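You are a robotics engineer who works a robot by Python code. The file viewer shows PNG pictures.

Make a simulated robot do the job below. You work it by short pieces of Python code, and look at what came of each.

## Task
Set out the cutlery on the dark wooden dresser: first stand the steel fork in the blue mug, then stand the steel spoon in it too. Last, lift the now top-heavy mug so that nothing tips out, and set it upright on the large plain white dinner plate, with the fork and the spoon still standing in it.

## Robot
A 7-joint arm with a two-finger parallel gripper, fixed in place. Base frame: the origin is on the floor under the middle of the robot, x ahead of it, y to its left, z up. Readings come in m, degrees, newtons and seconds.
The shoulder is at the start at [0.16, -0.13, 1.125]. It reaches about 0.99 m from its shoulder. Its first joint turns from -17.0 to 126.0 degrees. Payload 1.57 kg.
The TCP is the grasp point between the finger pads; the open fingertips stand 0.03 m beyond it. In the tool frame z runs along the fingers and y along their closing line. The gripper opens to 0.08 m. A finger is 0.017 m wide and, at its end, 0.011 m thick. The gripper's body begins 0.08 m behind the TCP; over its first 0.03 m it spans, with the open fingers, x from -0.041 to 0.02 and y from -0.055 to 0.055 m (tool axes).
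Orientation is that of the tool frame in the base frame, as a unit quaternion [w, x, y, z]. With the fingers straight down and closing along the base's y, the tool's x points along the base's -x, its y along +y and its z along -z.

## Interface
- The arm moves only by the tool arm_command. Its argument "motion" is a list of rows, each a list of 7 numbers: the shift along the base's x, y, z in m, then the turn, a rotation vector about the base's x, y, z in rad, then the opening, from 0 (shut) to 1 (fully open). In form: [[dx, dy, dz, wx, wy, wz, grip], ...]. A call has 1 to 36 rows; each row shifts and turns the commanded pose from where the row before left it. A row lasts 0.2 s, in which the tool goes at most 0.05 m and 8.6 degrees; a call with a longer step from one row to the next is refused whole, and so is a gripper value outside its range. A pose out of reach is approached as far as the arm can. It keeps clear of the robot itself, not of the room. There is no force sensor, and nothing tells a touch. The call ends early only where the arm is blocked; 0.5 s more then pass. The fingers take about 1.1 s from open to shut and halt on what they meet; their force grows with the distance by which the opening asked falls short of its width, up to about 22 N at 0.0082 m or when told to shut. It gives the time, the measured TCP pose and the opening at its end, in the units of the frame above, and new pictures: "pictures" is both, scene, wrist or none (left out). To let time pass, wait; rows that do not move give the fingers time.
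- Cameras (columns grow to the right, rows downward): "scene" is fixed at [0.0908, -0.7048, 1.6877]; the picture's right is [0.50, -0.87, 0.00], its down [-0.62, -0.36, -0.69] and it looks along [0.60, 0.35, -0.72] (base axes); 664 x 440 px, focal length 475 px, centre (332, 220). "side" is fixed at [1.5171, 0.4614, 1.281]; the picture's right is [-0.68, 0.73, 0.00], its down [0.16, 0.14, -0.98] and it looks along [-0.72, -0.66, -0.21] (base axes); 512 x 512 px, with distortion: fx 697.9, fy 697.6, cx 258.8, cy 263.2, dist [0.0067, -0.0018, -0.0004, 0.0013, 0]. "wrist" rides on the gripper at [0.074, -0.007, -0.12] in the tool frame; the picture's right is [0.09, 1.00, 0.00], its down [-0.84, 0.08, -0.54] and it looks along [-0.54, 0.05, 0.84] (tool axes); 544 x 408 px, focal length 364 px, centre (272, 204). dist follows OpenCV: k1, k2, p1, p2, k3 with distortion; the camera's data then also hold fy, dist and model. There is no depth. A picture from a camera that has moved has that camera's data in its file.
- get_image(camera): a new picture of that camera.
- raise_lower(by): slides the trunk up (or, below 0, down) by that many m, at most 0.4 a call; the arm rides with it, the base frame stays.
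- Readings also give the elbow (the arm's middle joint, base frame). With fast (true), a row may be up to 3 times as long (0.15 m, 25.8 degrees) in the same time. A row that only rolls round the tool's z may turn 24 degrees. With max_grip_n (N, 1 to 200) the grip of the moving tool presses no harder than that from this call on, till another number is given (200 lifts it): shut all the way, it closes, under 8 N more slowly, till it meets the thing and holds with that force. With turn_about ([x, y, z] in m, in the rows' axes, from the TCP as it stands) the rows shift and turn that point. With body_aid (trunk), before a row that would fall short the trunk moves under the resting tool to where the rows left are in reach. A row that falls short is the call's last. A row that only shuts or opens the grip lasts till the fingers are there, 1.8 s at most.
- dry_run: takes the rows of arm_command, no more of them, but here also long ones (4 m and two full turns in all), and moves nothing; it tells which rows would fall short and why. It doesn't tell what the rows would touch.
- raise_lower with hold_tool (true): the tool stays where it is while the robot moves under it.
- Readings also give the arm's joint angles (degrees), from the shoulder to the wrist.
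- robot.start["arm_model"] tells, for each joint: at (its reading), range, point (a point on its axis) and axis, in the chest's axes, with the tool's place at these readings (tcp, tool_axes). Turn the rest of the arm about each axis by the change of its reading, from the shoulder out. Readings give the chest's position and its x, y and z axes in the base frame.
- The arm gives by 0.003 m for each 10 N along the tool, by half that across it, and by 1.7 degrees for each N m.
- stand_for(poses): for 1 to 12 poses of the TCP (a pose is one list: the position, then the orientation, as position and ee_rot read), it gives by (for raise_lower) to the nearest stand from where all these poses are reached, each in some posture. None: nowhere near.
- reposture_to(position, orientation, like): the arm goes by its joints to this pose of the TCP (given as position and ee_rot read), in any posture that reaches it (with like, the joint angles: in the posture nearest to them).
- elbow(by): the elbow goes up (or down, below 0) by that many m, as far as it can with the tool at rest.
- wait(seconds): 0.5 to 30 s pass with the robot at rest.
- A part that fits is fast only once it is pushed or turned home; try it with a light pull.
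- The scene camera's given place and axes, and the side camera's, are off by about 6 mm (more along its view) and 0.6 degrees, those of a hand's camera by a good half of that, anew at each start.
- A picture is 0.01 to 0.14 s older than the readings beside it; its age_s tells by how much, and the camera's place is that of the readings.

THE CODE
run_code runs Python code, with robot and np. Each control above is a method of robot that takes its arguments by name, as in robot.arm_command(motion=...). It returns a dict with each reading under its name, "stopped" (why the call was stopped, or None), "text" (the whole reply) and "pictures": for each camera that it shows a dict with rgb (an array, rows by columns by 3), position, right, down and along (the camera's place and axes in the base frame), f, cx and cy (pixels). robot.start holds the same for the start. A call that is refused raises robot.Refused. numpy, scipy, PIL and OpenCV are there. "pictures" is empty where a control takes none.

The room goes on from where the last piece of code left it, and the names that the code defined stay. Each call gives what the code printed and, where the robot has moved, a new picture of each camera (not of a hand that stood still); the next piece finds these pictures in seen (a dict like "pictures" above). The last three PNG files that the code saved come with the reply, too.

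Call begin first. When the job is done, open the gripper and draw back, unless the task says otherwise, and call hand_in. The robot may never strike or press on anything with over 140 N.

Request:
begin()

```text
The code runs in /workdir/runs/start0.
time: 0.0
position: [0.71, -0.0349, 1.1242]
ee_rot: [0.0, 0.0, 1.0, 0.0]
width: 0.0804
joint angles: [-12.6, 26.9, -4.0, 88.3, 2.0, 64.8, 8.2]
elbow: [0.3729, -0.0837, 1.4653]
trunk travel left (down, up): [-0.7, 0.09]
chest position: [0.1615, 0.0001, 1.125]
chest axes: [[1.0, 0.0002, -0.0006], [-0.0002, 1.0, -0.0003], [0.0006, 0.0003, 1.0]]
at 0 s; pictures: scene, wrist, side
```

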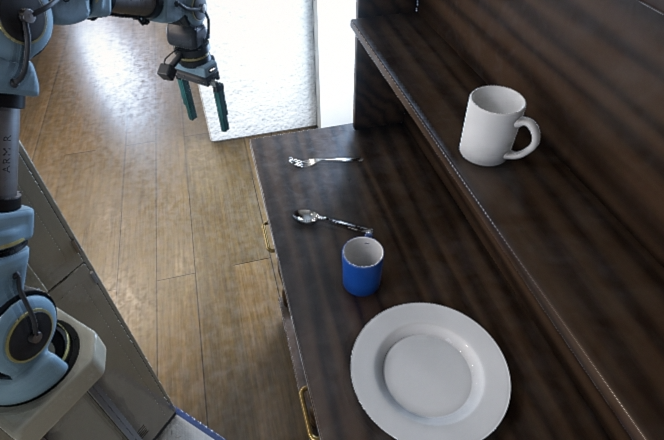

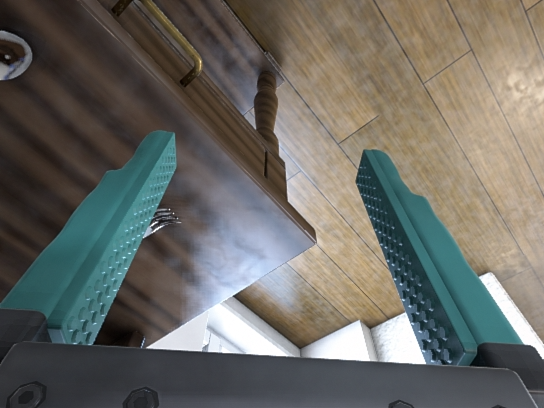

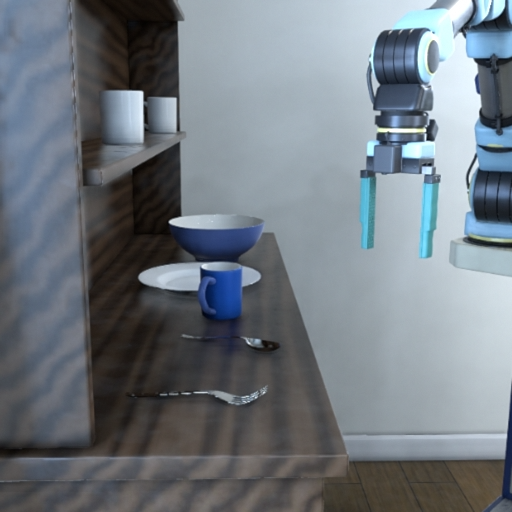

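```python
import numpy as np, cv2, json
from PIL import Image
S=robot.start
for k,v in S.items():
    if k!='pictures': print(k,v)
for k,p in S['pictures'].items():
    print(k,{a:b for a,b in p.items() if a!='rgb'})
def crop(p,box,scale,name):
    im=Image.fromarray(p['rgb'] if isinstance(p,dict) else p).crop(box)
    im=im.resize((int(im.width*scale),int(im.height*scale)),Image.BICUBIC); im.save(name)
crop(S['pictures']['scene'],(240,110,460,320),5,'a.png')
crop(S['pictures']['side'],(100,200,340,430),4.5,'b.png')
```

```text
stopped None
text time: 0.0
position: [0.71, -0.0349, 1.1242]
ee_rot: [0.0, 0.0, 1.0, 0.0]
width: 0.0804
joint angles: [-12.6, 26.9, -4.0, 88.3, 2.0, 64.8, 8.2]
elbow: [0.3729, -0.0837, 1.4653]
trunk travel left (down, up): [-0.7, 0.09]
chest position: [0.1615, 0.0001, 1.125]
chest axes: [[1.0, 0.0002, -0.0006], [-0.0002, 1.0, -0.0003], [0.0006, 0.0003, 1.0]]
time 0.0
position [0.71, -0.0349, 1.1242]
ee_rot [0.0, 0.0, 1.0, 0.0]
width 0.0804
joint angles [-12.6, 26.9, -4.0, 88.3, 2.0, 64.8, 8.2]
elbow [0.3729, -0.0837, 1.4653]
trunk travel left (down, up) [-0.7, 0.09]
chest position [0.1615, 0.0001, 1.125]
chest axes [[1.0, 0.0002, -0.0006], [-0.0002, 1.0, -0.0003], [0.0006, 0.0003, 1.0]]
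arm_model {'at': [-12.63, 26.93, -4.02, 88.35, 1.99, 64.79, 8.2], 'range': [[-15.0, 124.0], [-18.0, 155.0], [-147.0, 147.0], [2.0, 147.0], [-164.0, 164.0], [-115.0, 115.0], [-172.0, 172.0]], 'point': [[-0.0006, -0.1303, -0.0996], [-0.0006, -0.1303, 0.0004], [0.0527, -0.1184, 0.1082], [0.2117, -0.0856, 0.3421], [0.3303, -0.0672, 0.3288], [0.5479, -0.0358, 0.2255], [0.5479, -0.0358, 0.1555]], 'axis': [[0.0006, 0.0003, -1.0], [-0.2186, 0.9758, 0.0002], [0.4414, 0.0987, 0.8919], [-0.1571, 0.9871, -0.0315], [0.8958, 0.129, -0.4253], [-0.1426, 0.9898, -0.0001], [0.0007, 0.0, -1.0]], 'slides': [False, False, False, False, False, False, False], 'tcp': [0.548, -0.0358, 0.0005], 'tool_axes': [[-1.0, 0.0, -0.0007], [0.0, 1.0, 0.0], [0.0007, 0.0, -1.0]]}
scene {'position': array([ 0.0908, -0.7048,  1.6877]), 'right': array([ 0.4998, -0.8662,  0.    ]), 'down': array([-0.6249, -0.3606, -0.6924]), 'along': array([ 0.5997,  0.346 , -0.7215]), 'f': 474.6, 'cx': 332.0, 'cy': 220.0, 'age_s': 0.026}
wrist {'position': array([ 0.6344, -0.0399,  1.2458]), 'right': array([-9.170e-02,  9.958e-01,  8.000e-04]), 'down': array([0.8369, 0.0766, 0.542 ]), 'along': array([ 0.5396,  0.0504, -0.8404]), 'f': 363.7, 'cx': 272.0, 'cy': 204.0, 'age_s': 0.051}
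side {'position': array([1.5171, 0.4614, 1.281 ]), 'right': array([-0.6784,  0.7347,  0.    ]), 'down': array([ 0.1566,  0.1446, -0.977 ]), 'along': array([-0.7178, -0.6628, -0.2132]), 'f': 697.9, 'cx': 258.8, 'cy': 263.2, 'fy': 697.6, 'dist': array([ 0.0067, -0.0018, -0.0004,  0.0013,  0.    ]), 'model': 'radial', 'age_s': 0.039}
at 0 s; pictures: a.png, b.png
```

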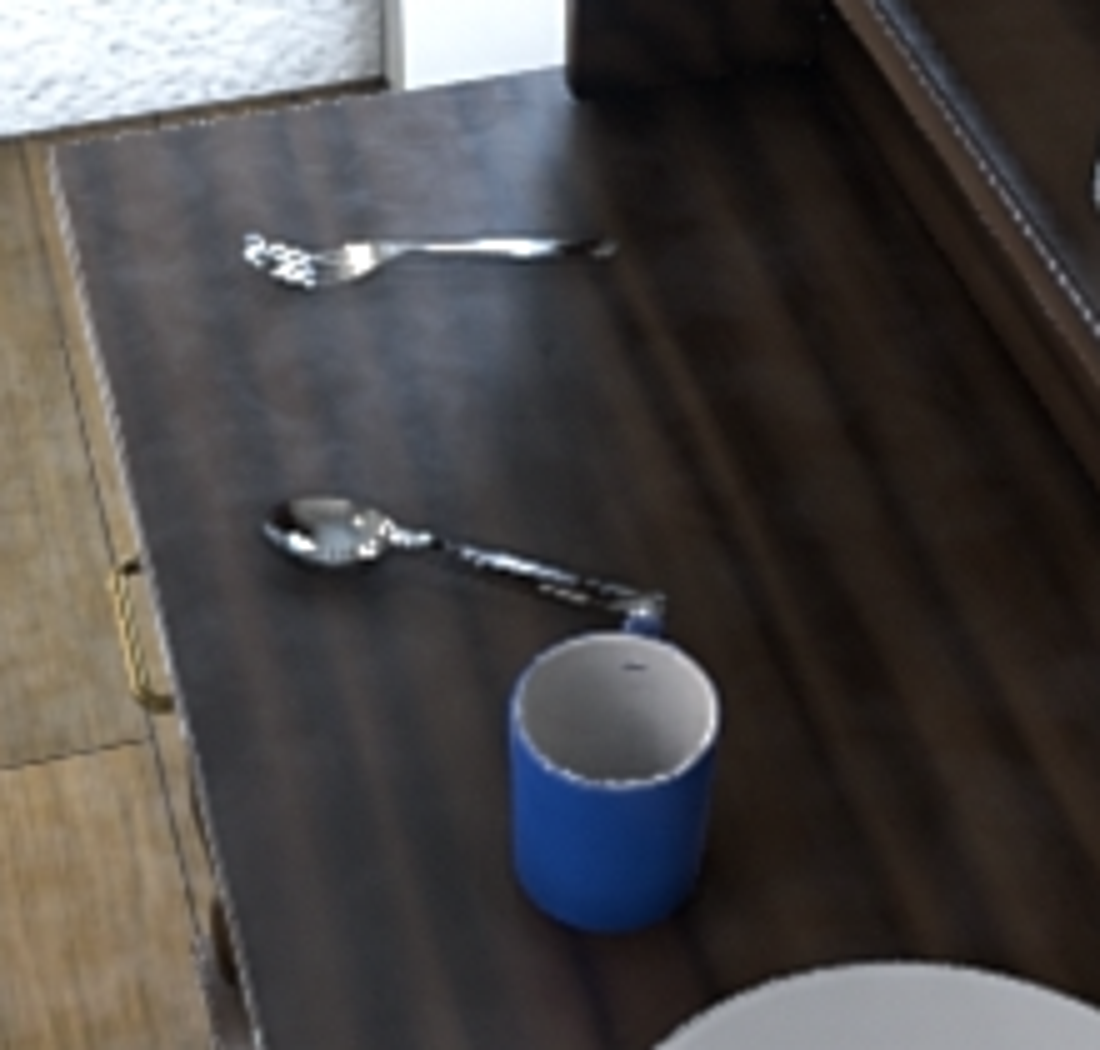

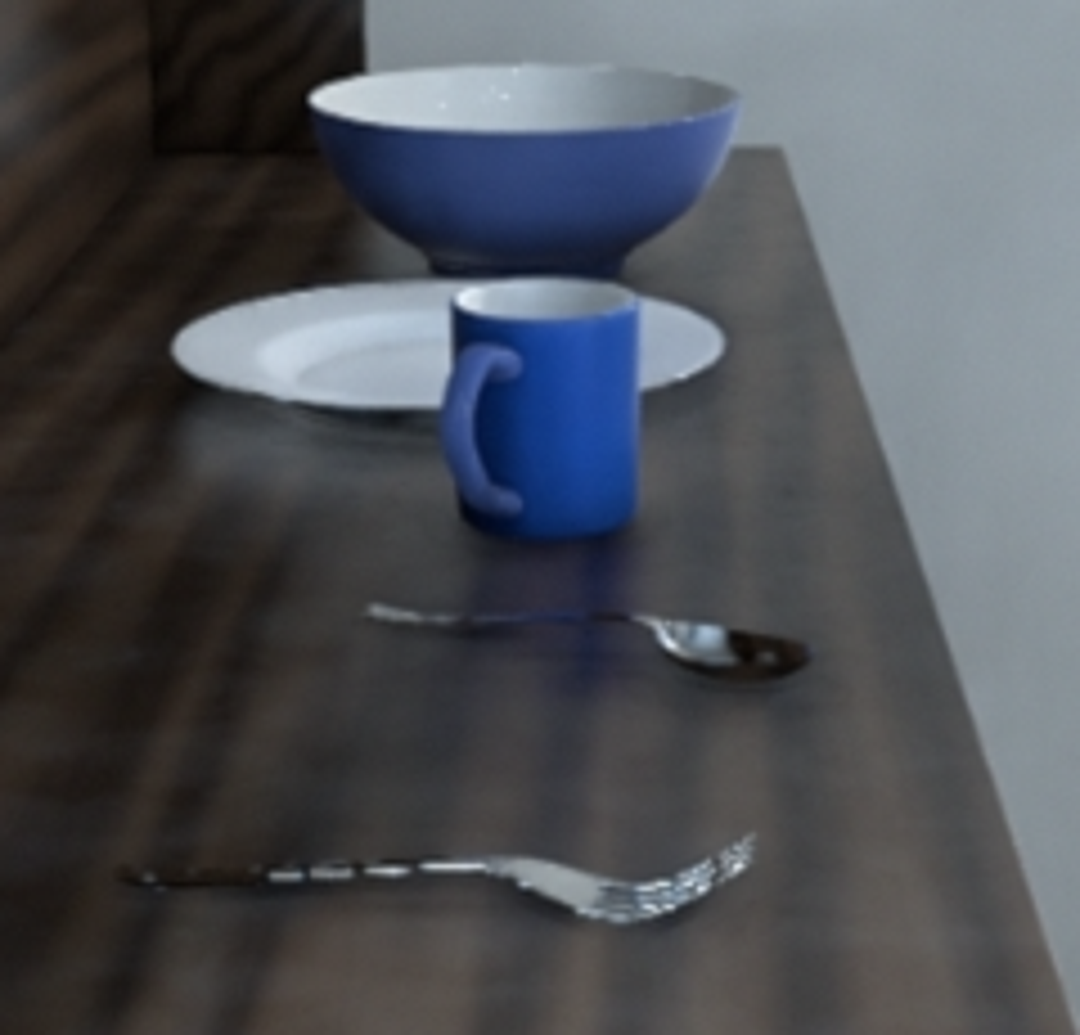

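```python
from scipy.spatial.transform import Rotation as Rot
def ray(p,u,v):
    x=(u-p['cx'])/p['f']; y=(v-p['cy'])/p.get('fy',p['f'])
    if 'dist' in p:
        K=np.array([[p['f'],0,p['cx']],[0,p['fy'],p['cy']],[0,0,1]])
        x,y=cv2.undistortPoints(np.array([[[u,v]]],float),K,np.array(p['dist'])).ravel()
    d=x*np.array(p['right'])+y*np.array(p['down'])+np.array(p['along'])
    return np.array(p['position']),d/np.linalg.norm(d)
def proj(p,X):
    d=np.array(X)-p['position']; z=d@p['along']
    return np.stack([p['cx']+p['f']*(d@p['right'])/z, p['cy']+p.get('fy',p['f'])*(d@p['down'])/z],-1)
def tri(obs):
    A=np.zeros((3,3));b=np.zeros(3);R=[]
    for p,u,v in obs:
        o,d=ray(p,u,v);M=np.eye(3)-np.outer(d,d);A+=M;b+=M@o;R.append((M,o))
    X=np.linalg.solve(A,b)
    return X,[float(np.linalg.norm(M@(X-o))) for M,o in R]
def onz(p,u,v,z):
    o,d=ray(p,u,v);return o+d*(z-o[2])/d[2]
np.set_printoptions(precision=4,suppress=True)
sc=S['pictures']['scene'];sd=S['pictures']['side'];w0=S['pictures']['wrist']
for n,a,b in [('tine',(289.4,159),(267.8,387.8)),('fend',(362.4,159.4),(127.3,394.9)),('stip',(293,214.4),(279.6,345.6)),('send',(372.4,231.2),(181.6,335.6)),('mugtop',(363,251.6),(221.3,266.4)),('corner',(250,139.4),(347,457)),('plate',(431,371),(200,276))]:
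    print(n,*tri([(sc,*a),(sd,*b)]))
print(tri([(sc,250,139.4),(sd,347,457),(w0,316,243)]))
```

```text
tine [ 0.8627 -0.1301  0.9171] [0.0027262860193870125, 0.002726286019386992]
fend [ 0.9776 -0.2847  0.898 ] [0.0005893336962817147, 0.0005893336962819948]
stip [ 0.7063 -0.2441  0.9103] [0.0019197793848059798, 0.0019197793848058765]
send [ 0.7592 -0.4226  0.9003] [0.0013186118070766264, 0.0013186118070767489]
mugtop [ 0.6222 -0.464   0.9949] [0.0020694904454388093, 0.0020694904454390296]
corner [0.907  0.0326 0.8907] [0.0027387490300326968, 0.002738749030032678]
plate [ 0.4982 -0.6616  0.9232] [0.003186839443535005, 0.0031868394435350914]
(array([0.9111, 0.037 , 0.8918]), [0.005785979873796053, 0.002519225273353131, 0.004460916631857278])
at 0 s; pictures: none, as the robot has not moved
```

```python
zt=0.895
c0=onz(sc,250,139.4,zt);c1=onz(sc,319,439,zt);print(c0,c1)
e=(c1-c0);e/=np.linalg.norm(e);print(e,np.degrees(np.arctan2(e[1],e[0])))
print(onz(sd,347,457,zt),onz(sd,274,233,zt))
print('side panel foot',tri([(sc,354,128),(sd,92,447)]), onz(sc,354,128,zt), onz(sd,92,447,zt))
print('shelf corner',tri([(sc,351,21),(sd,101,171)]))
print('back',onz(sc,405,124,zt),onz(sd,133,234,zt),onz(sd,181,233,zt))
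for u,v in [(342,251),(384,253),(363,236.5),(363,267)]: print(onz(sc,u,v,0.995))
for u,v in [(351,368),(511,385),(420,302.5)]: print(onz(sc,u,v,0.92))
crop(sc,(300,0,664,440),2.5,'a.png')
crop(sd,(0,0,260,260),4,'b.png')
```

```text
[0.9039 0.0262 0.895 ] [ 0.3175 -0.55    0.895 ]
[-0.7133 -0.7008  0.    ] -135.5079056184047
[0.9116 0.0392 0.895 ] [-0.1527 -1.0135  0.895 ]
side panel foot (array([ 1.0949, -0.197 ,  0.8944]), [0.0007491583593882995, 0.0007491583593886356]) [ 1.095  -0.1976  0.895 ] [ 1.0953 -0.195   0.895 ]
shelf corner (array([ 1.0616, -0.1968,  1.2145]), [0.0016421462197930025, 0.001642146219793035])
back [ 1.1855 -0.3153  0.895 ] [ 0.1685 -1.3337  0.895 ] [ 0.0514 -1.2348  0.895 ]
[ 0.6052 -0.43    0.995 ]
[ 0.6407 -0.5014  0.995 ]
[ 0.6581 -0.4476  0.995 ]
[ 0.591  -0.4824  0.995 ]
[ 0.4387 -0.5419  0.92  ]
[ 0.5463 -0.7894  0.92  ]
[ 0.6231 -0.5929  0.92  ]
at 0 s; pictures: a.png, b.png
```

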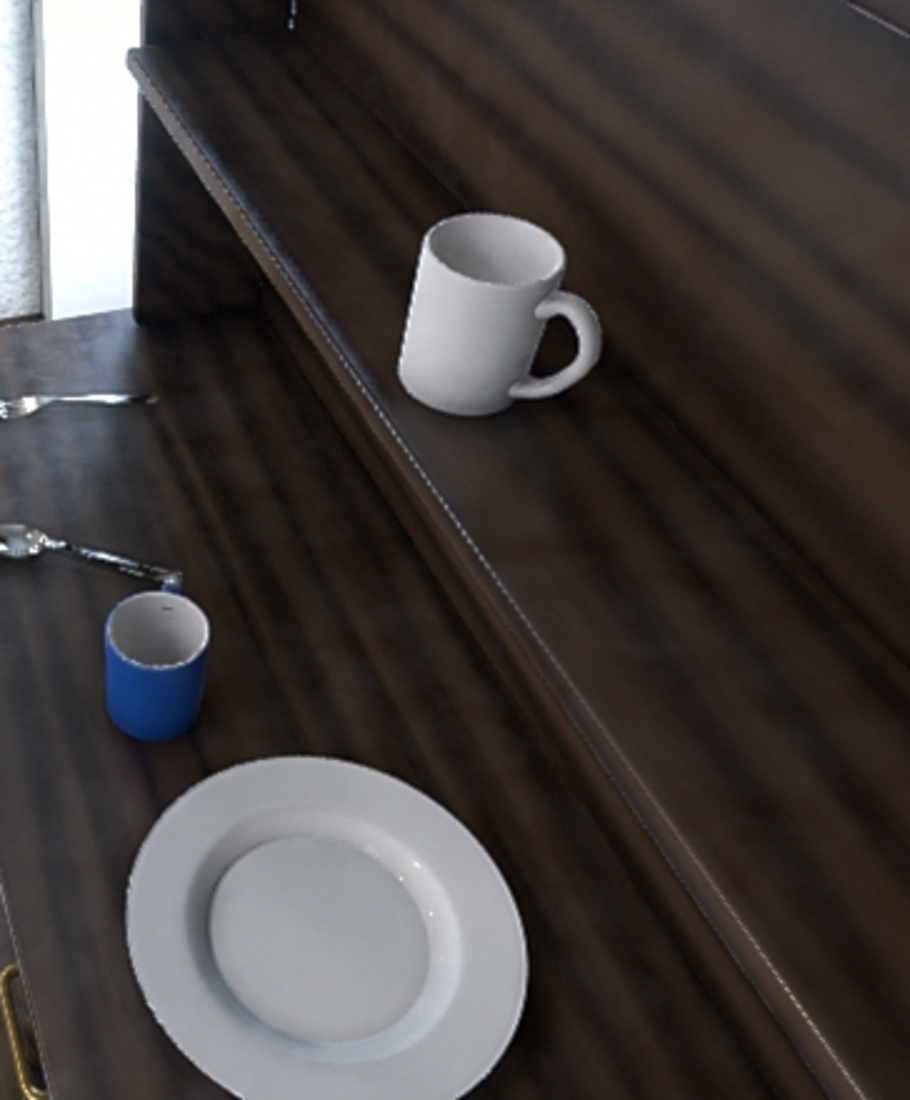

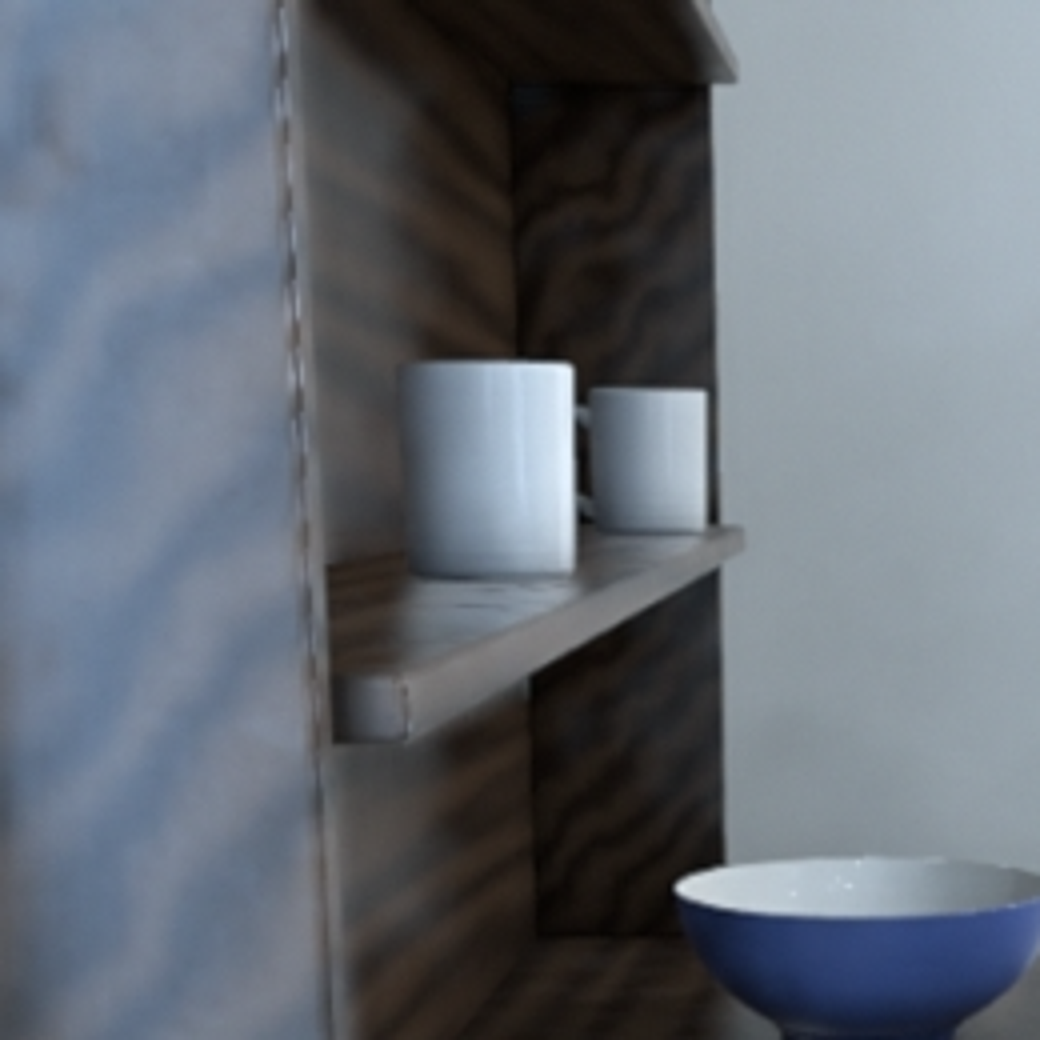

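```python
C=np.array([0.907,0.033,0]);A=np.array([-0.712,-0.702,0]);A/=np.linalg.norm(A);B=np.array([-A[1],A[0],0]);Z=np.array([0,0,1.])
print(B)
def D(a,b,z): return C+a*A+b*B+z*Z
def toD(X): X=np.array(X);return np.stack([(X-C)@A,(X-C)@B,X[...,2]],-1)
def q2R(q): return Rot.from_quat([q[1],q[2],q[3],q[0]])
def R2q(R): q=R.as_quat();return [float(q[3]),float(q[0]),float(q[1]),float(q[2])]
def ori(yaw,pitch=0):
    # yaw: heading (deg) of the tool's -x when fingers are down; pitch: fingers swing toward that heading
    return Rot.from_euler('z',yaw,degrees=True)*Rot.from_euler('y',-pitch,degrees=True)*q2R([0,0,1,0])
st={'p':np.array(S['position']),'R':q2R(S['ee_rot']),'g':1.0,'last':S}
def rows_to(p,R,g,step=0.025,astep=6,p0=None,R0=None,ease=True):
    p0=st['p'] if p0 is None else p0;R0=st['R'] if R0 is None else R0
    dp=np.array(p)-p0;rv=(R*R0.inv()).as_rotvec()
    n=max(1,int(np.ceil(max(np.linalg.norm(dp)/step,np.degrees(np.linalg.norm(rv))/astep))))
    w=np.ones(n)
    if ease and n>=2: w=np.r_[0.33,0.67,np.ones(n-1),0.67,0.33]
    w=w/w.sum()
    return [[*map(float,dp*k),*map(float,rv*k),float(g)] for k in w]
def report(r):
    p=np.array(r['position']);R=q2R(r['ee_rot'])
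    print('t',r['time'],'pos',p,'D',toD(p),'err',p-st['p'],'aerr',np.degrees((R*st['R'].inv()).as_rotvec()).round(2),'w',r['width'],'J',r['joint angles'],'elbowD',toD(r['elbow']),'stopped',r['stopped'])
def move(p=None,R=None,g=None,step=0.025,astep=6,pics=None,quiet=False,**kw):
    p=st['p'] if p is None else np.array(p,float);R=st['R'] if R is None else R;g=st['g'] if g is None else g
    rows=rows_to(p,R,g,step,astep)
    for i in range(0,len(rows),36):
        k=dict(kw)
        if pics and i+36>=len(rows): k['pictures']=pics
        r=robot.arm_command(motion=rows[i:i+36],**k)
        if r['stopped']: break
    st.update(p=p,R=R,g=g,last=r)
    if not quiet or r['stopped']: report(r)
    if r['stopped']:
        print(r['text']);st.update(p=np.array(r['position']),R=q2R(r['ee_rot']));raise RuntimeError('stopped')
    return r
def dry(path):
    p0,R0=st['p'],st['R'];rows=[]
    for p,R in path:
        rows.append([*map(float,np.array(p)-p0),*map(float,(R*R0.inv()).as_rotvec()),st['g']]);p0,R0=np.array(p),R
    print(robot.dry_run(motion=rows)['text'])
def snap(c): 
    r=robot.get_image(camera=c);return r['pictures'][c]
dry([(D(0.16,0.11,1.06),ori(-45))])
r=move(D(0.16,0.11,1.06),ori(-45))
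W1=snap('wrist');crop(W1,(0,0,544,408),2,'a.png')
```

```text
[ 0.7021 -0.7121  0.    ]
every row is in reach
t 3.5 pos [ 0.8693 -0.1586  1.0608] D [0.1614 0.11   1.0608] err [-0.001  -0.0009  0.0008] aerr [-0.21  0.09 -0.18] w 0.0804 J [1.0, 54.8, -3.3, 47.5, 2.5, 77.8, 41.8] elbowD [ 0.4003 -0.1566  1.3217] stopped None
at 4 s; pictures: scene, wrist, side, a.png
```

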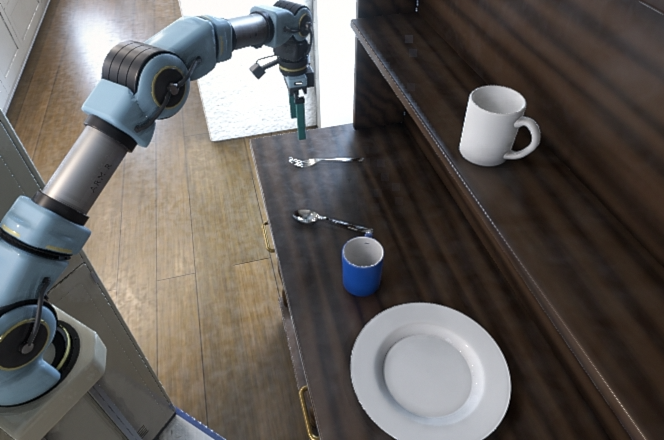

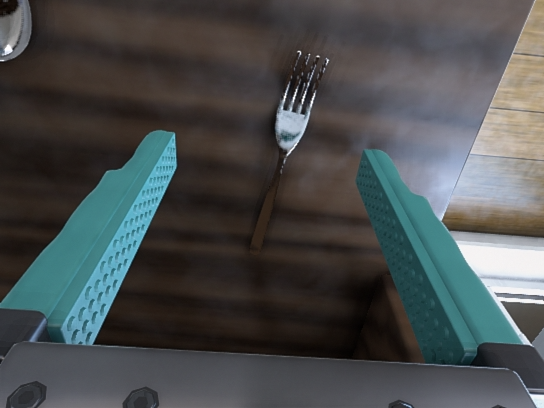

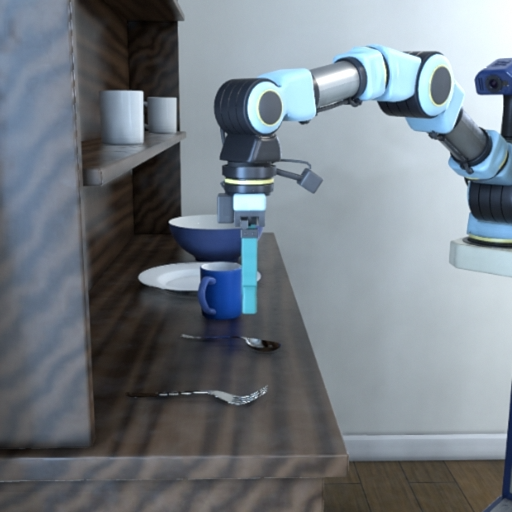

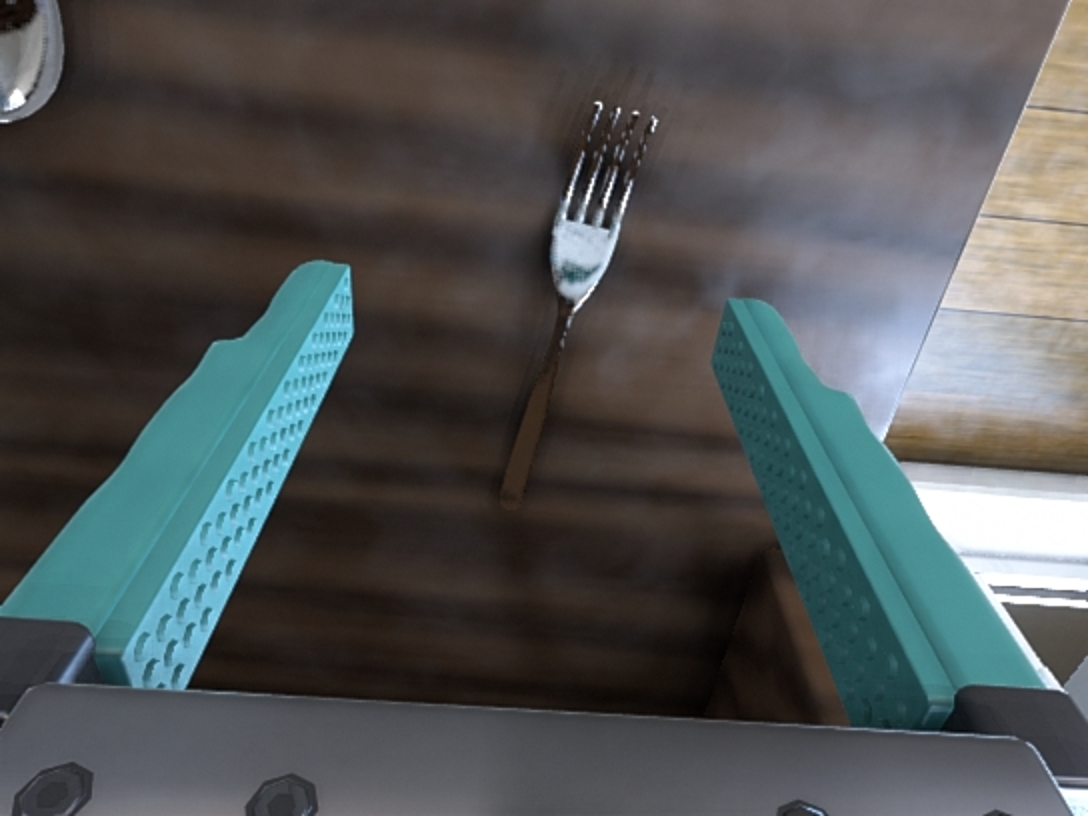

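```python
V={'W1':W1}
for n,(a,b,z) in {'W2':(0.27,0.11,1.06),'W3':(0.39,0.11,1.06),'W4':(0.55,0.11,1.12)}.items():
    r=move(D(a,b,z),ori(-45));robot.wait(seconds=0.5)
    V[n]=snap('wrist');crop(V[n],(0,0,544,408),2,n+'.png')
```

```text
t 5.6 pos [ 0.7891 -0.2366  1.0612] D [0.2732 0.1092 1.0612] err [-0.0029 -0.0017  0.0012] aerr [-0.21  0.09 -0.18] w 0.0804 J [7.5, 41.7, -3.6, 72.9, 2.4, 65.5, 34.0] elbowD [ 0.4677 -0.1737  1.4004] stopped None
t 8.1 pos [ 0.7047 -0.322   1.0613] D [0.3933 0.1108 1.0613] err [-0.0018 -0.0029  0.0013] aerr [-0.11  0.04 -0.18] w 0.0804 J [16.3, 33.0, -4.3, 88.8, 2.6, 58.2, 24.0] elbowD [ 0.529  -0.1882  1.4412] stopped None
t 10.9 pos [ 0.5919 -0.4321  1.121 ] D [0.5509 0.11   1.121 ] err [-0.0007 -0.0006  0.001 ] aerr [-0.11  0.04 -0.18] w 0.0804 J [29.8, 22.9, -6.9, 95.3, 2.9, 61.9, 7.7] elbowD [ 0.5986 -0.2204  1.4793] stopped None
at 11 s; pictures: scene, wrist, side, W2.png, W3.png, W4.png
```

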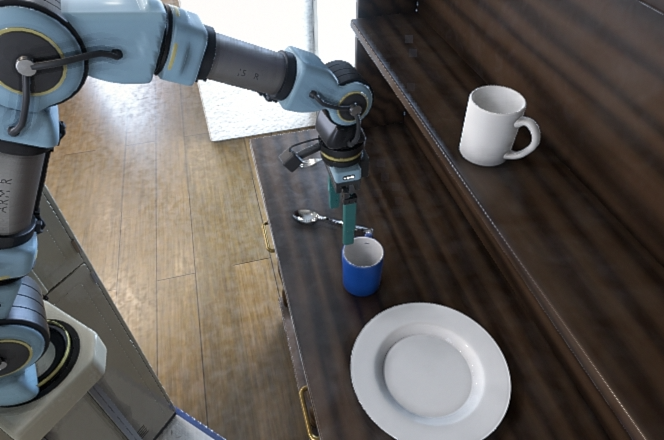

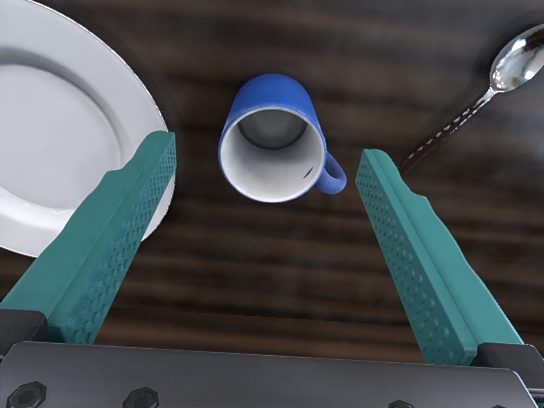

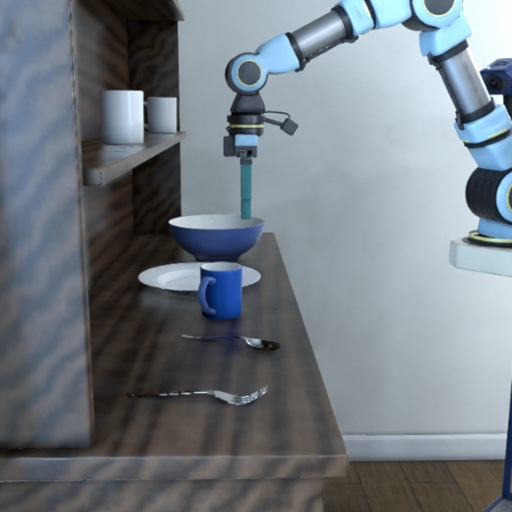

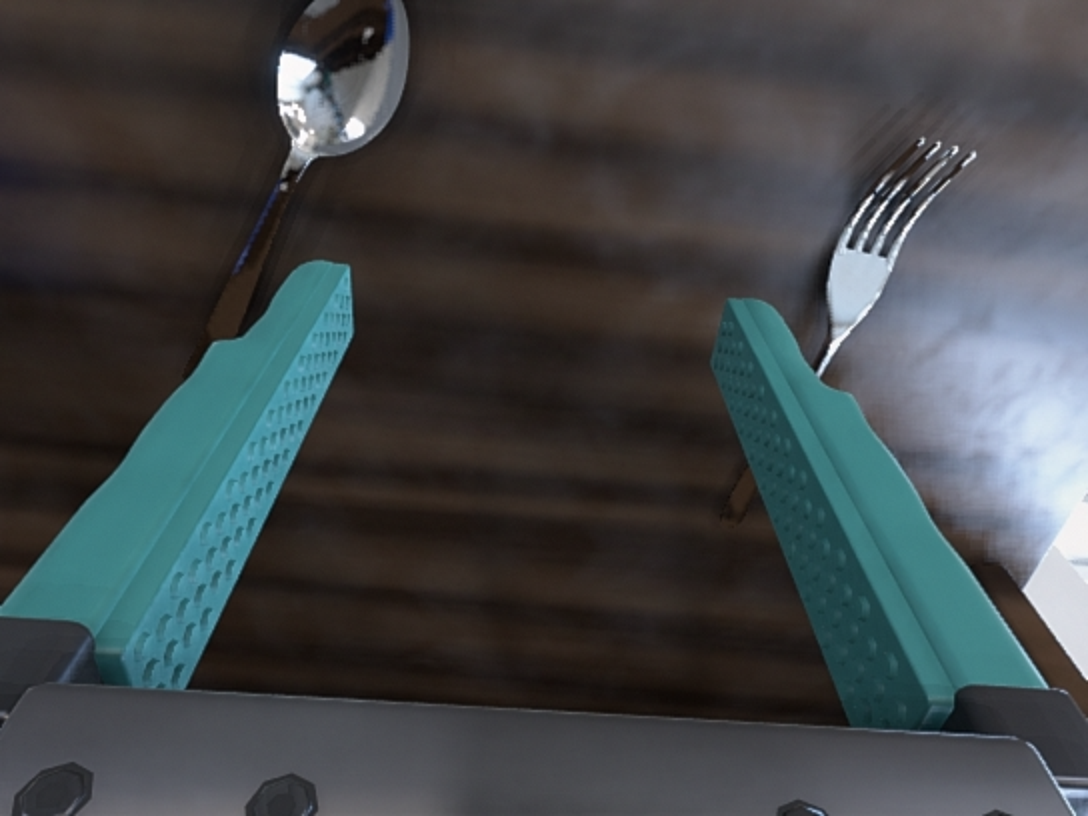

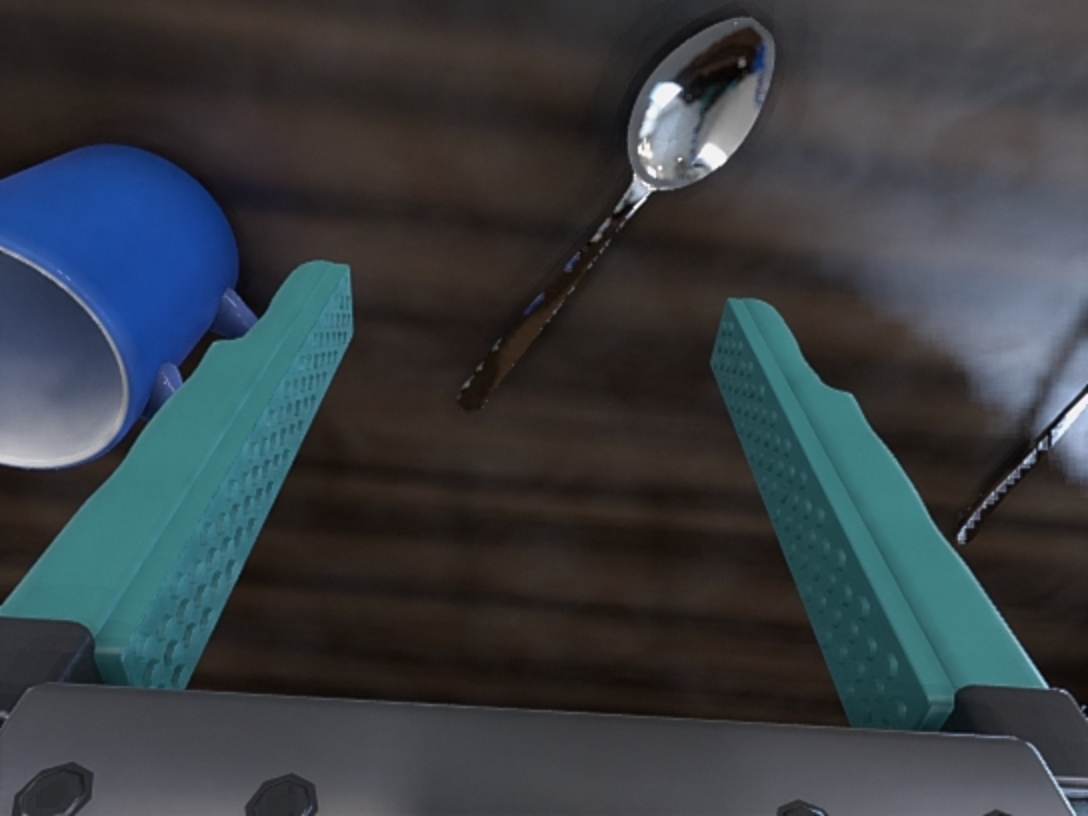

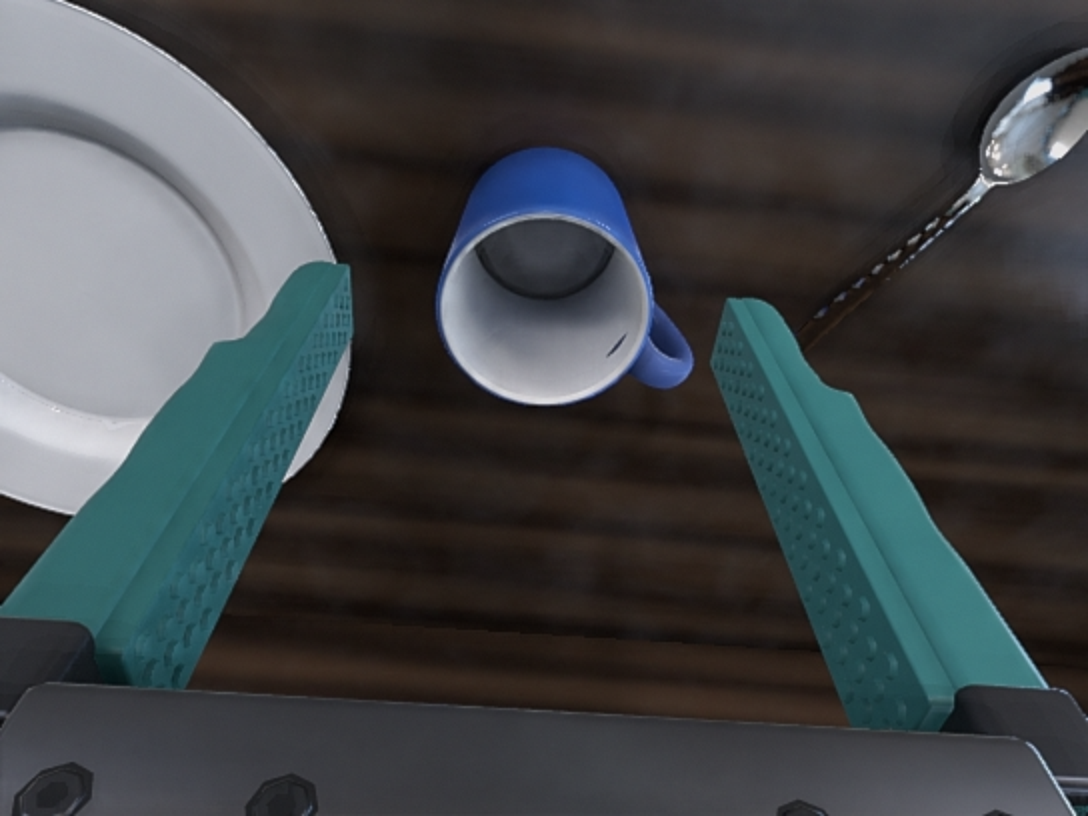

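```python
r=move(D(0.76,0.11,1.14),ori(-45));robot.wait(seconds=0.5)
V['W5']=snap('wrist');crop(V['W5'],(0,0,544,408),2,'W5.png')
def T(n,*obs):
    X,e=tri([(V[k],u/2,v/2) for k,u,v in obs]);print(n,toD(X),np.round(e,4));return X
f_t1=T('tine1',('W1',598,103),('W2',922,139))
f_t4=T('tine4',('W1',655,118),('W2',973,153))
f_root=T('root',('W1',587,226),('W2',864,254))
f_neck=T('neck',('W1',568,308),('W2',835,340))
f_end=T('fend',('W1',510,507),('W2',729,522),('W3',960,544))
s_neck=T('sneck',('W2',301,156),('W3',641,187),('W4',985,181))
print('send',toD(onz(V['W3'],468/2,408/2,0.897)),'stip',toD(onz(V['W3'],757/2,20/2,0.910)))
# finger tips seen by wrist camera vs. the model
p=V['W5'];rr=robot.wait(seconds=0.5);Rm=q2R(rr['ee_rot']);pm=np.array(rr['position'])
for y in(-0.0402,0.0402):
    for x in(0.0085,-0.0085): print(x,y,proj(p,pm+Rm.apply([x,y,0.03]))*2)
```

```text
t 14.3 pos [ 0.4411 -0.5798  1.1413] D [0.762  0.1093 1.1413] err [-0.0019 -0.0009  0.0013] aerr [-0.11  0.04 -0.18] w 0.0804 J [49.2, 22.7, -11.7, 92.6, 4.8, 65.1, -16.8] elbowD [ 0.666  -0.2204  1.4798] stopped None
tine1 [0.1481 0.0786 0.9292] [0.0005 0.0005]
tine4 [0.1286 0.0816 0.928 ] [0.0006 0.0006]
root [0.1447 0.1261 0.91  ] [0.0005 0.0005]
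neck [0.1487 0.1585 0.9185] [0.0018 0.0018]
fend [0.1639 0.2718 0.9069] [0.0003 0.0006 0.0008]
sneck [0.3584 0.1068 0.9179] [0.0008 0.0006 0.0008]
send [0.4174 0.2216 0.897 ] stip [0.3277 0.0509 0.91  ]
0.0085 -0.0402 [360.3068 274.7745]
-0.0085 -0.0402 [363.5497 342.9187]
0.0085 0.0402 [718.3401 305.1936]
-0.0085 0.0402 [702.6447 370.1498]
at 15 s; pictures: scene, wrist, side, W5.png
```

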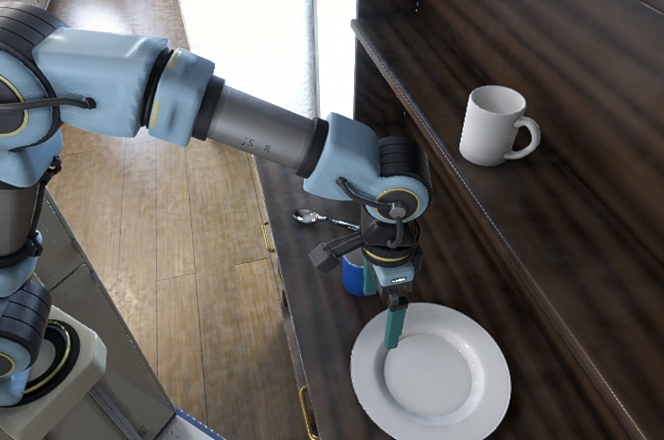

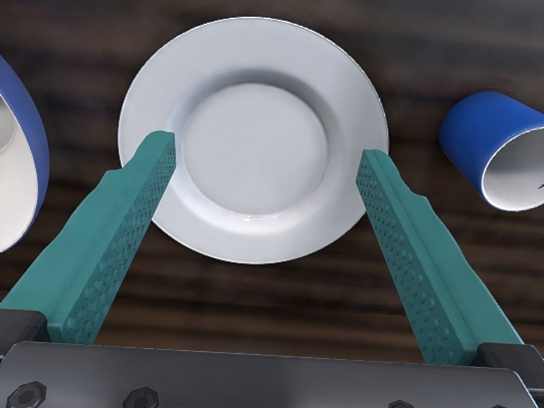

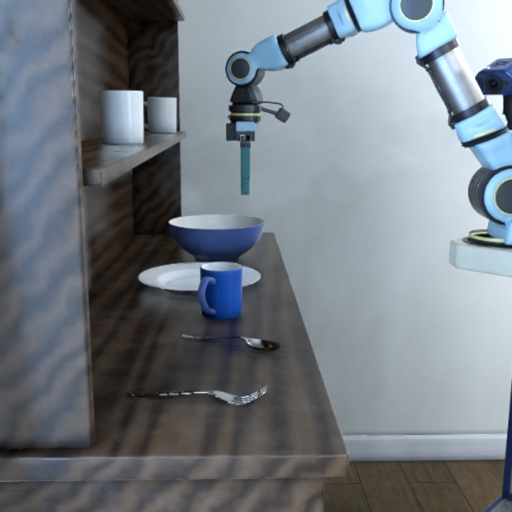

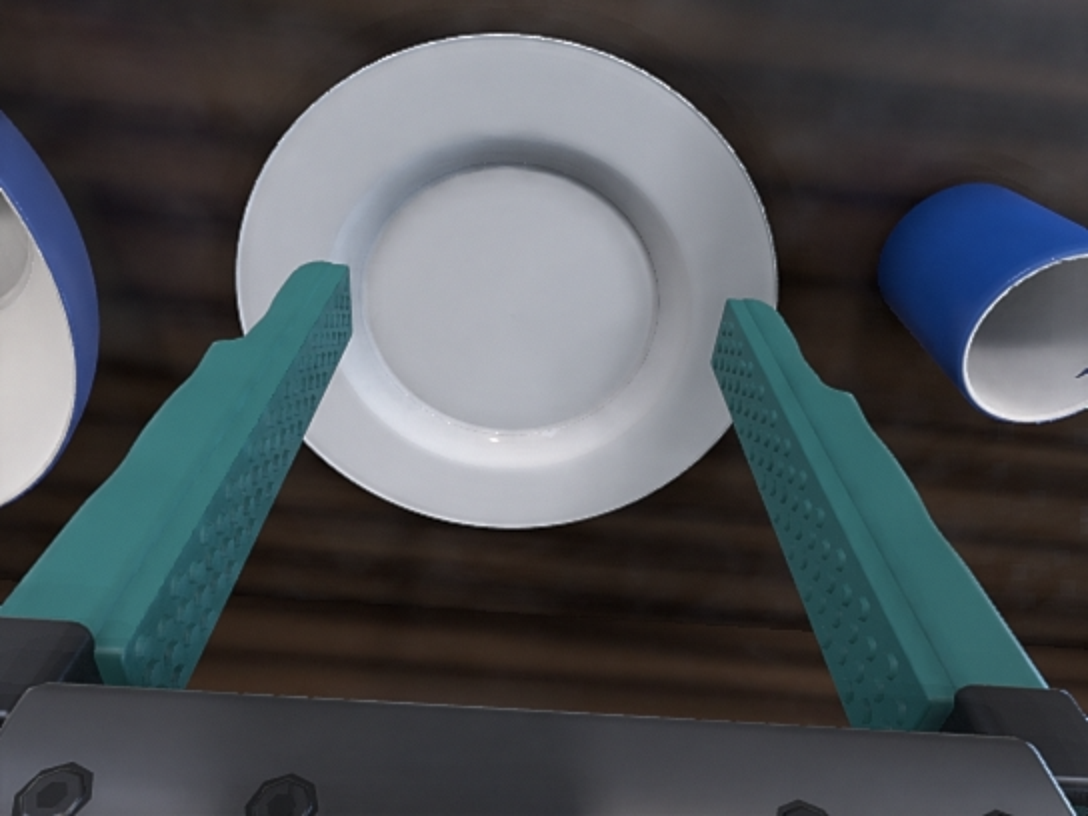

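```python
G={}
for g in (0.5,0.15):
    r=move(g=g);r=robot.wait(seconds=0.6);G[g]=(r,snap('wrist'));print(r['width'])
r=move(g=1.0);r=robot.wait(seconds=0.6);G[1.0]=(r,snap('wrist'))
ims=[Image.fromarray(G[g][1]['rgb']).crop((140,110,400,210)).resize((1300,500),Image.BICUBIC) for g in (1.0,0.5,0.15)]
for i,im in enumerate(ims): im.save(f'g{i}.png')
```

```text
t 16.0 pos [ 0.4418 -0.5803  1.141 ] D [0.7619 0.1101 1.141 ] err [-0.0012 -0.0014  0.001 ] aerr [-0.17  0.19 -0.18] w 0.0399 J [49.2, 22.7, -11.6, 92.6, 4.8, 65.1, -16.7] elbowD [ 0.6658 -0.2163  1.4833] stopped None
0.0399
t 17.4 pos [ 0.4425 -0.5802  1.1406] D [0.7613 0.1105 1.1406] err [-0.0005 -0.0013  0.0006] aerr [-0.17  0.19 -0.18] w 0.0121 J [49.1, 22.6, -11.6, 92.7, 4.8, 65.1, -16.7] elbowD [ 0.6689 -0.2184  1.4805] stopped None
0.0121
t 19.2 pos [ 0.4428 -0.5805  1.1405] D [0.7613 0.111  1.1405] err [-0.0002 -0.0016  0.0005] aerr [ 0.03  0.36 -0.18] w 0.0793 J [49.1, 22.7, -11.6, 92.5, 4.7, 65.2, -16.7] elbowD [ 0.668  -0.2196  1.4809] stopped None
at 20 s; pictures: scene, wrist, side, g0.png, g1.png, g2.png
```

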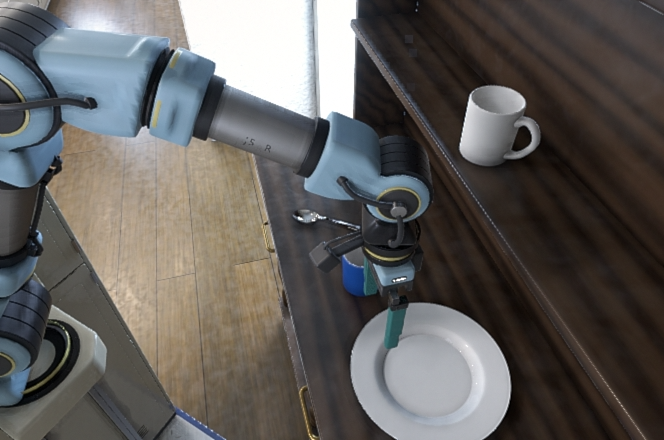

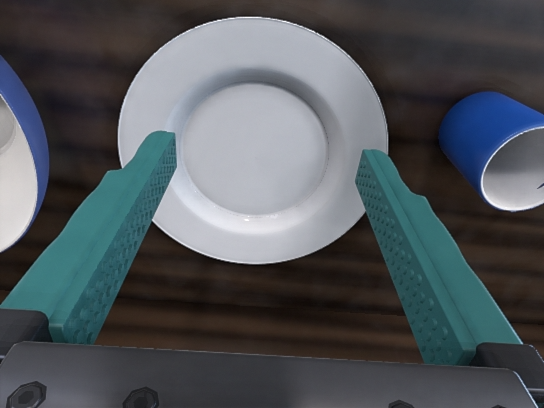

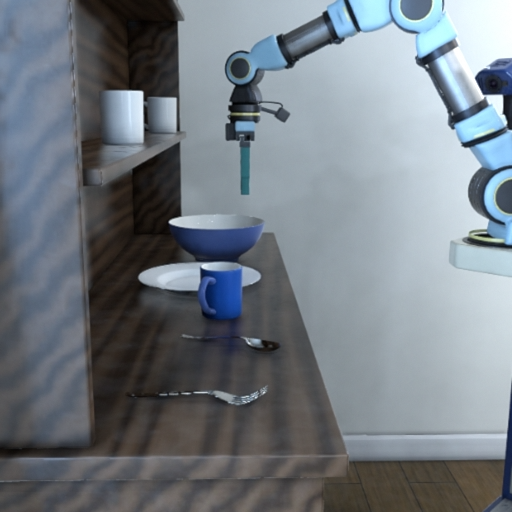

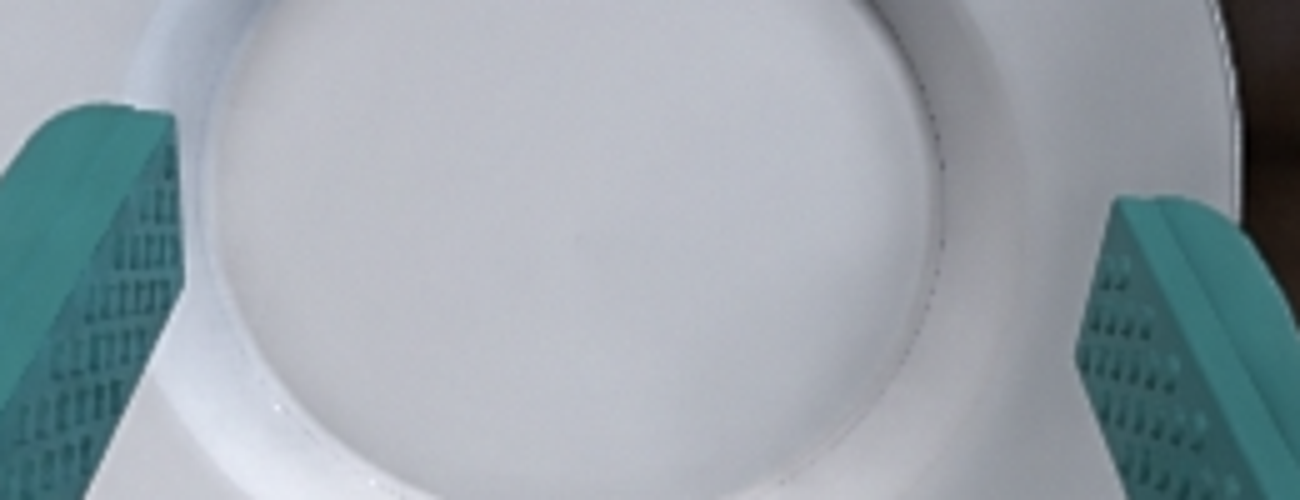

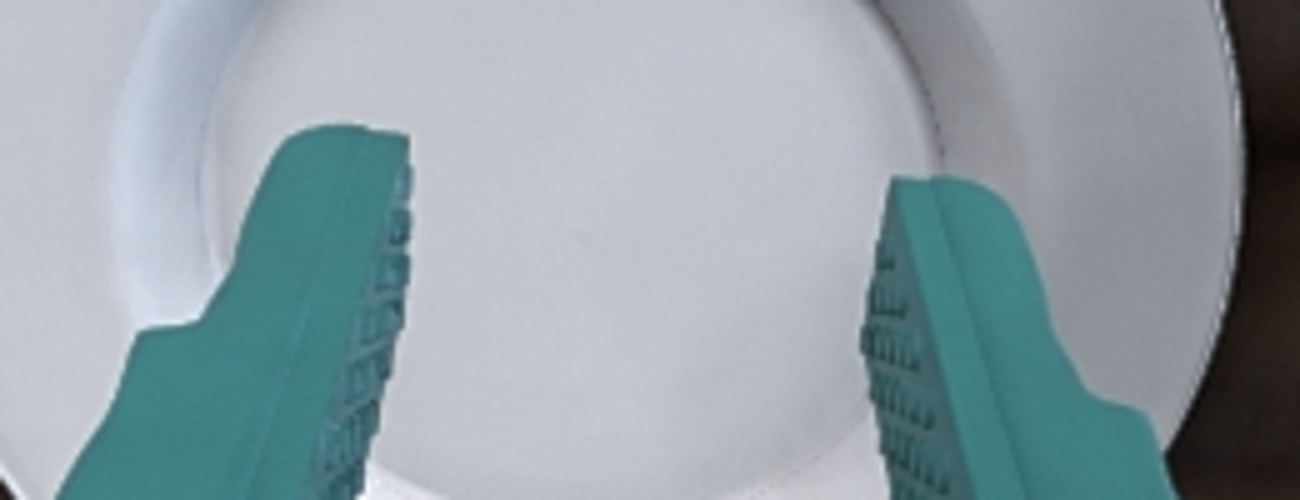

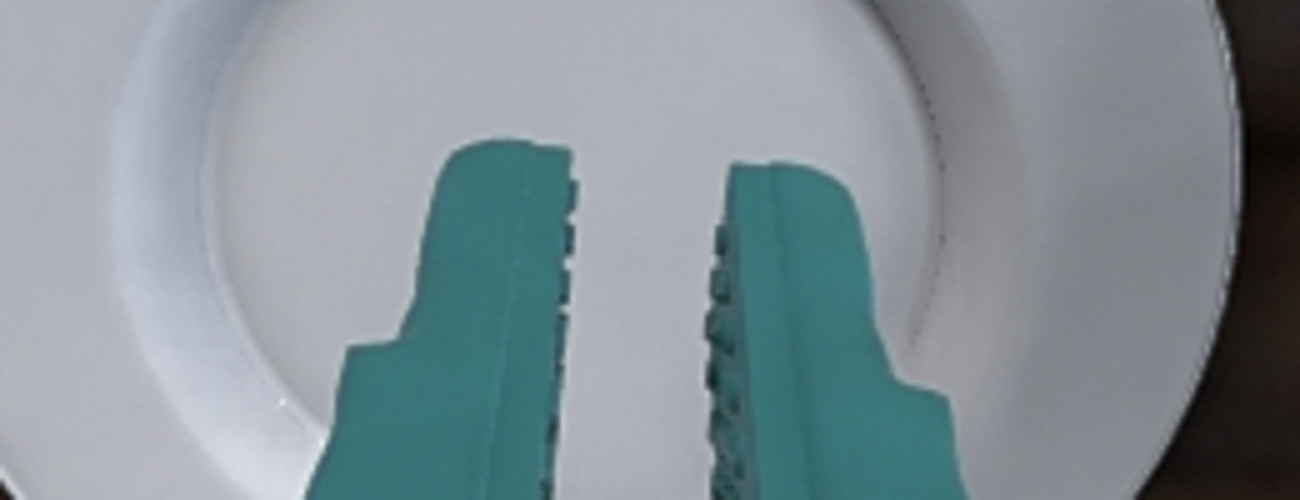

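```python
from scipy.optimize import least_squares
def corr(p,x):
    M=np.stack([p['right'],p['down'],p['along']],1);M2=M@Rot.from_rotvec(x[3:6]).as_matrix()
    q=dict(p);q['position']=p['position']+M@x[:3];q['right'],q['down'],q['along']=M2.T;return q
fing={1.0:[(174,114),(1116,197),(186,280),(1075,357)],0.5:[(409,135),(892,177)],0.15:[(571,149),(733,163)]}
pts=[[('W1',598,103),('W2',922,139)],[('W1',655,118),('W2',973,153)],[('W1',587,226),('W2',864,254)],[('W1',510,507),('W2',729,522),('W3',960,544)],[('W2',301,156),('W3',641,187),('W4',985,181)]]
def res(x):
    o=[]
    for g,L in fing.items():
        r,p=G[g];p=corr(p,x);Rm=q2R(r['ee_rot']);pm=np.array(r['position'])
        for i,(u,v) in enumerate(L):
            X=pm+Rm.apply([0.0085 if i<2 else -0.0085,(-1)**(i+1)*(g*0.04+x[6]),0.03])
            o+=list((proj(p,X)-[140+u/5,110+v/5])/(0.4 if i<2 else 1.5))
    for ob in pts:
        oo=[(corr(V[k],x),u/2,v/2) for k,u,v in ob];X,_=tri(oo)
        for p,u,v in oo:o+=list((proj(p,X)-[u,v])/1.0)
    o+=list(x[:3]/0.003)+list(x[3:6]/0.005)
    return np.array(o)
s=least_squares(res,np.zeros(7));xc=s.x;print(xc,np.abs(s.fun).max())
VC={k:corr(p,xc) for k,p in V.items()}
for ob in pts+[[('W1',568,308),('W2',835,340)]]: print(toD(tri([(VC[k],u/2,v/2) for k,u,v in ob])[0]))
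def fitcircle(obs,x0):
    def f(x):
        o=[]
        for p,u,v in obs:
            X=toD(onz(p,u,v,x[2]));o.append(np.hypot(X[0]-x[0],X[1]-x[1])-x[3])
        return np.array(o)
    s=least_squares(f,x0);return s.x,np.abs(s.fun).max()
rim=[(VC['W4'],u/2,v/2) for u,v in [(441,310),(545,215),(651,305),(545,405),(470,246),(620,244),(470,375),(620,377)]]+[(VC['W5'],u/2,v/2) for u,v in [(963,370),(1030,422),(1085,255),(1000,298),(985,408)]]+[(VC['W3'],u/2,v/2) for u,v in [(0,246),(128,390),(80,296),(40,468),(100,453)]]
print('rim',fitcircle(rim,[0.55,0.15,1.0,0.04]))
pl=[(VC['W5'],u/2,v/2) for u,v in [(236,275),(500,33),(777,280),(515,528),(300,117),(700,113),(350,476),(680,476)]]+[(VC['W4'],u/2,v/2) for u,v in [(70,0),(200,80),(300,188),(351,370),(50,511),(310,459)]]
print('plate',fitcircle(pl,[0.78,0.2,0.92,0.13]))
well=[(VC['W5'],u/2,v/2) for u,v in [(368,295),(510,166),(657,300),(515,431)]]+[(VC['W4'],u/2,v/2) for u,v in [(20,127),(150,172),(243,310),(120,418)]]
print('well',fitcircle(well,[0.78,0.2,0.91,0.07]))
for z in (0.9,0.905,0.91):print('mug floor',[toD(onz(VC['W4'],u/2,v/2,z)) for u,v in [(545,298),(476,250),(614,250)]])
print('handle',toD(onz(VC['W4'],685/2,375/2,0.96)))
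```

```text
[ 0.0001  0.0007  0.0047 -0.0043  0.0052 -0.0005  0.0012] 5.409712327243668
[0.1464 0.0824 0.9266]
[0.127  0.0854 0.9256]
[0.1428 0.1299 0.9076]
[0.1616 0.2752 0.9053]
[0.3564 0.1107 0.9154]
[0.1467 0.1623 0.9161]
rim (array([0.5456, 0.155 , 0.998 , 0.0381]), np.float64(0.0013596692870321558))
plate (array([0.7677, 0.2059, 0.9295, 0.1335]), np.float64(0.0013105818609417397))
well (array([0.7665, 0.2047, 0.9115, 0.0753]), np.float64(0.0009632245573791692))
mug floor [array([0.5432, 0.1915, 0.9   ]), array([0.5791, 0.1696, 0.9   ]), array([0.5124, 0.163 , 0.9   ])]
mug floor [array([0.5434, 0.1892, 0.905 ]), array([0.5788, 0.1676, 0.905 ]), array([0.5131, 0.1611, 0.905 ])]
mug floor [array([0.5437, 0.187 , 0.91  ]), array([0.5785, 0.1657, 0.91  ]), array([0.5138, 0.1593, 0.91  ])]
handle [0.4806 0.1951 0.96  ]
at 20 s; pictures: none, as the robot has not moved
```

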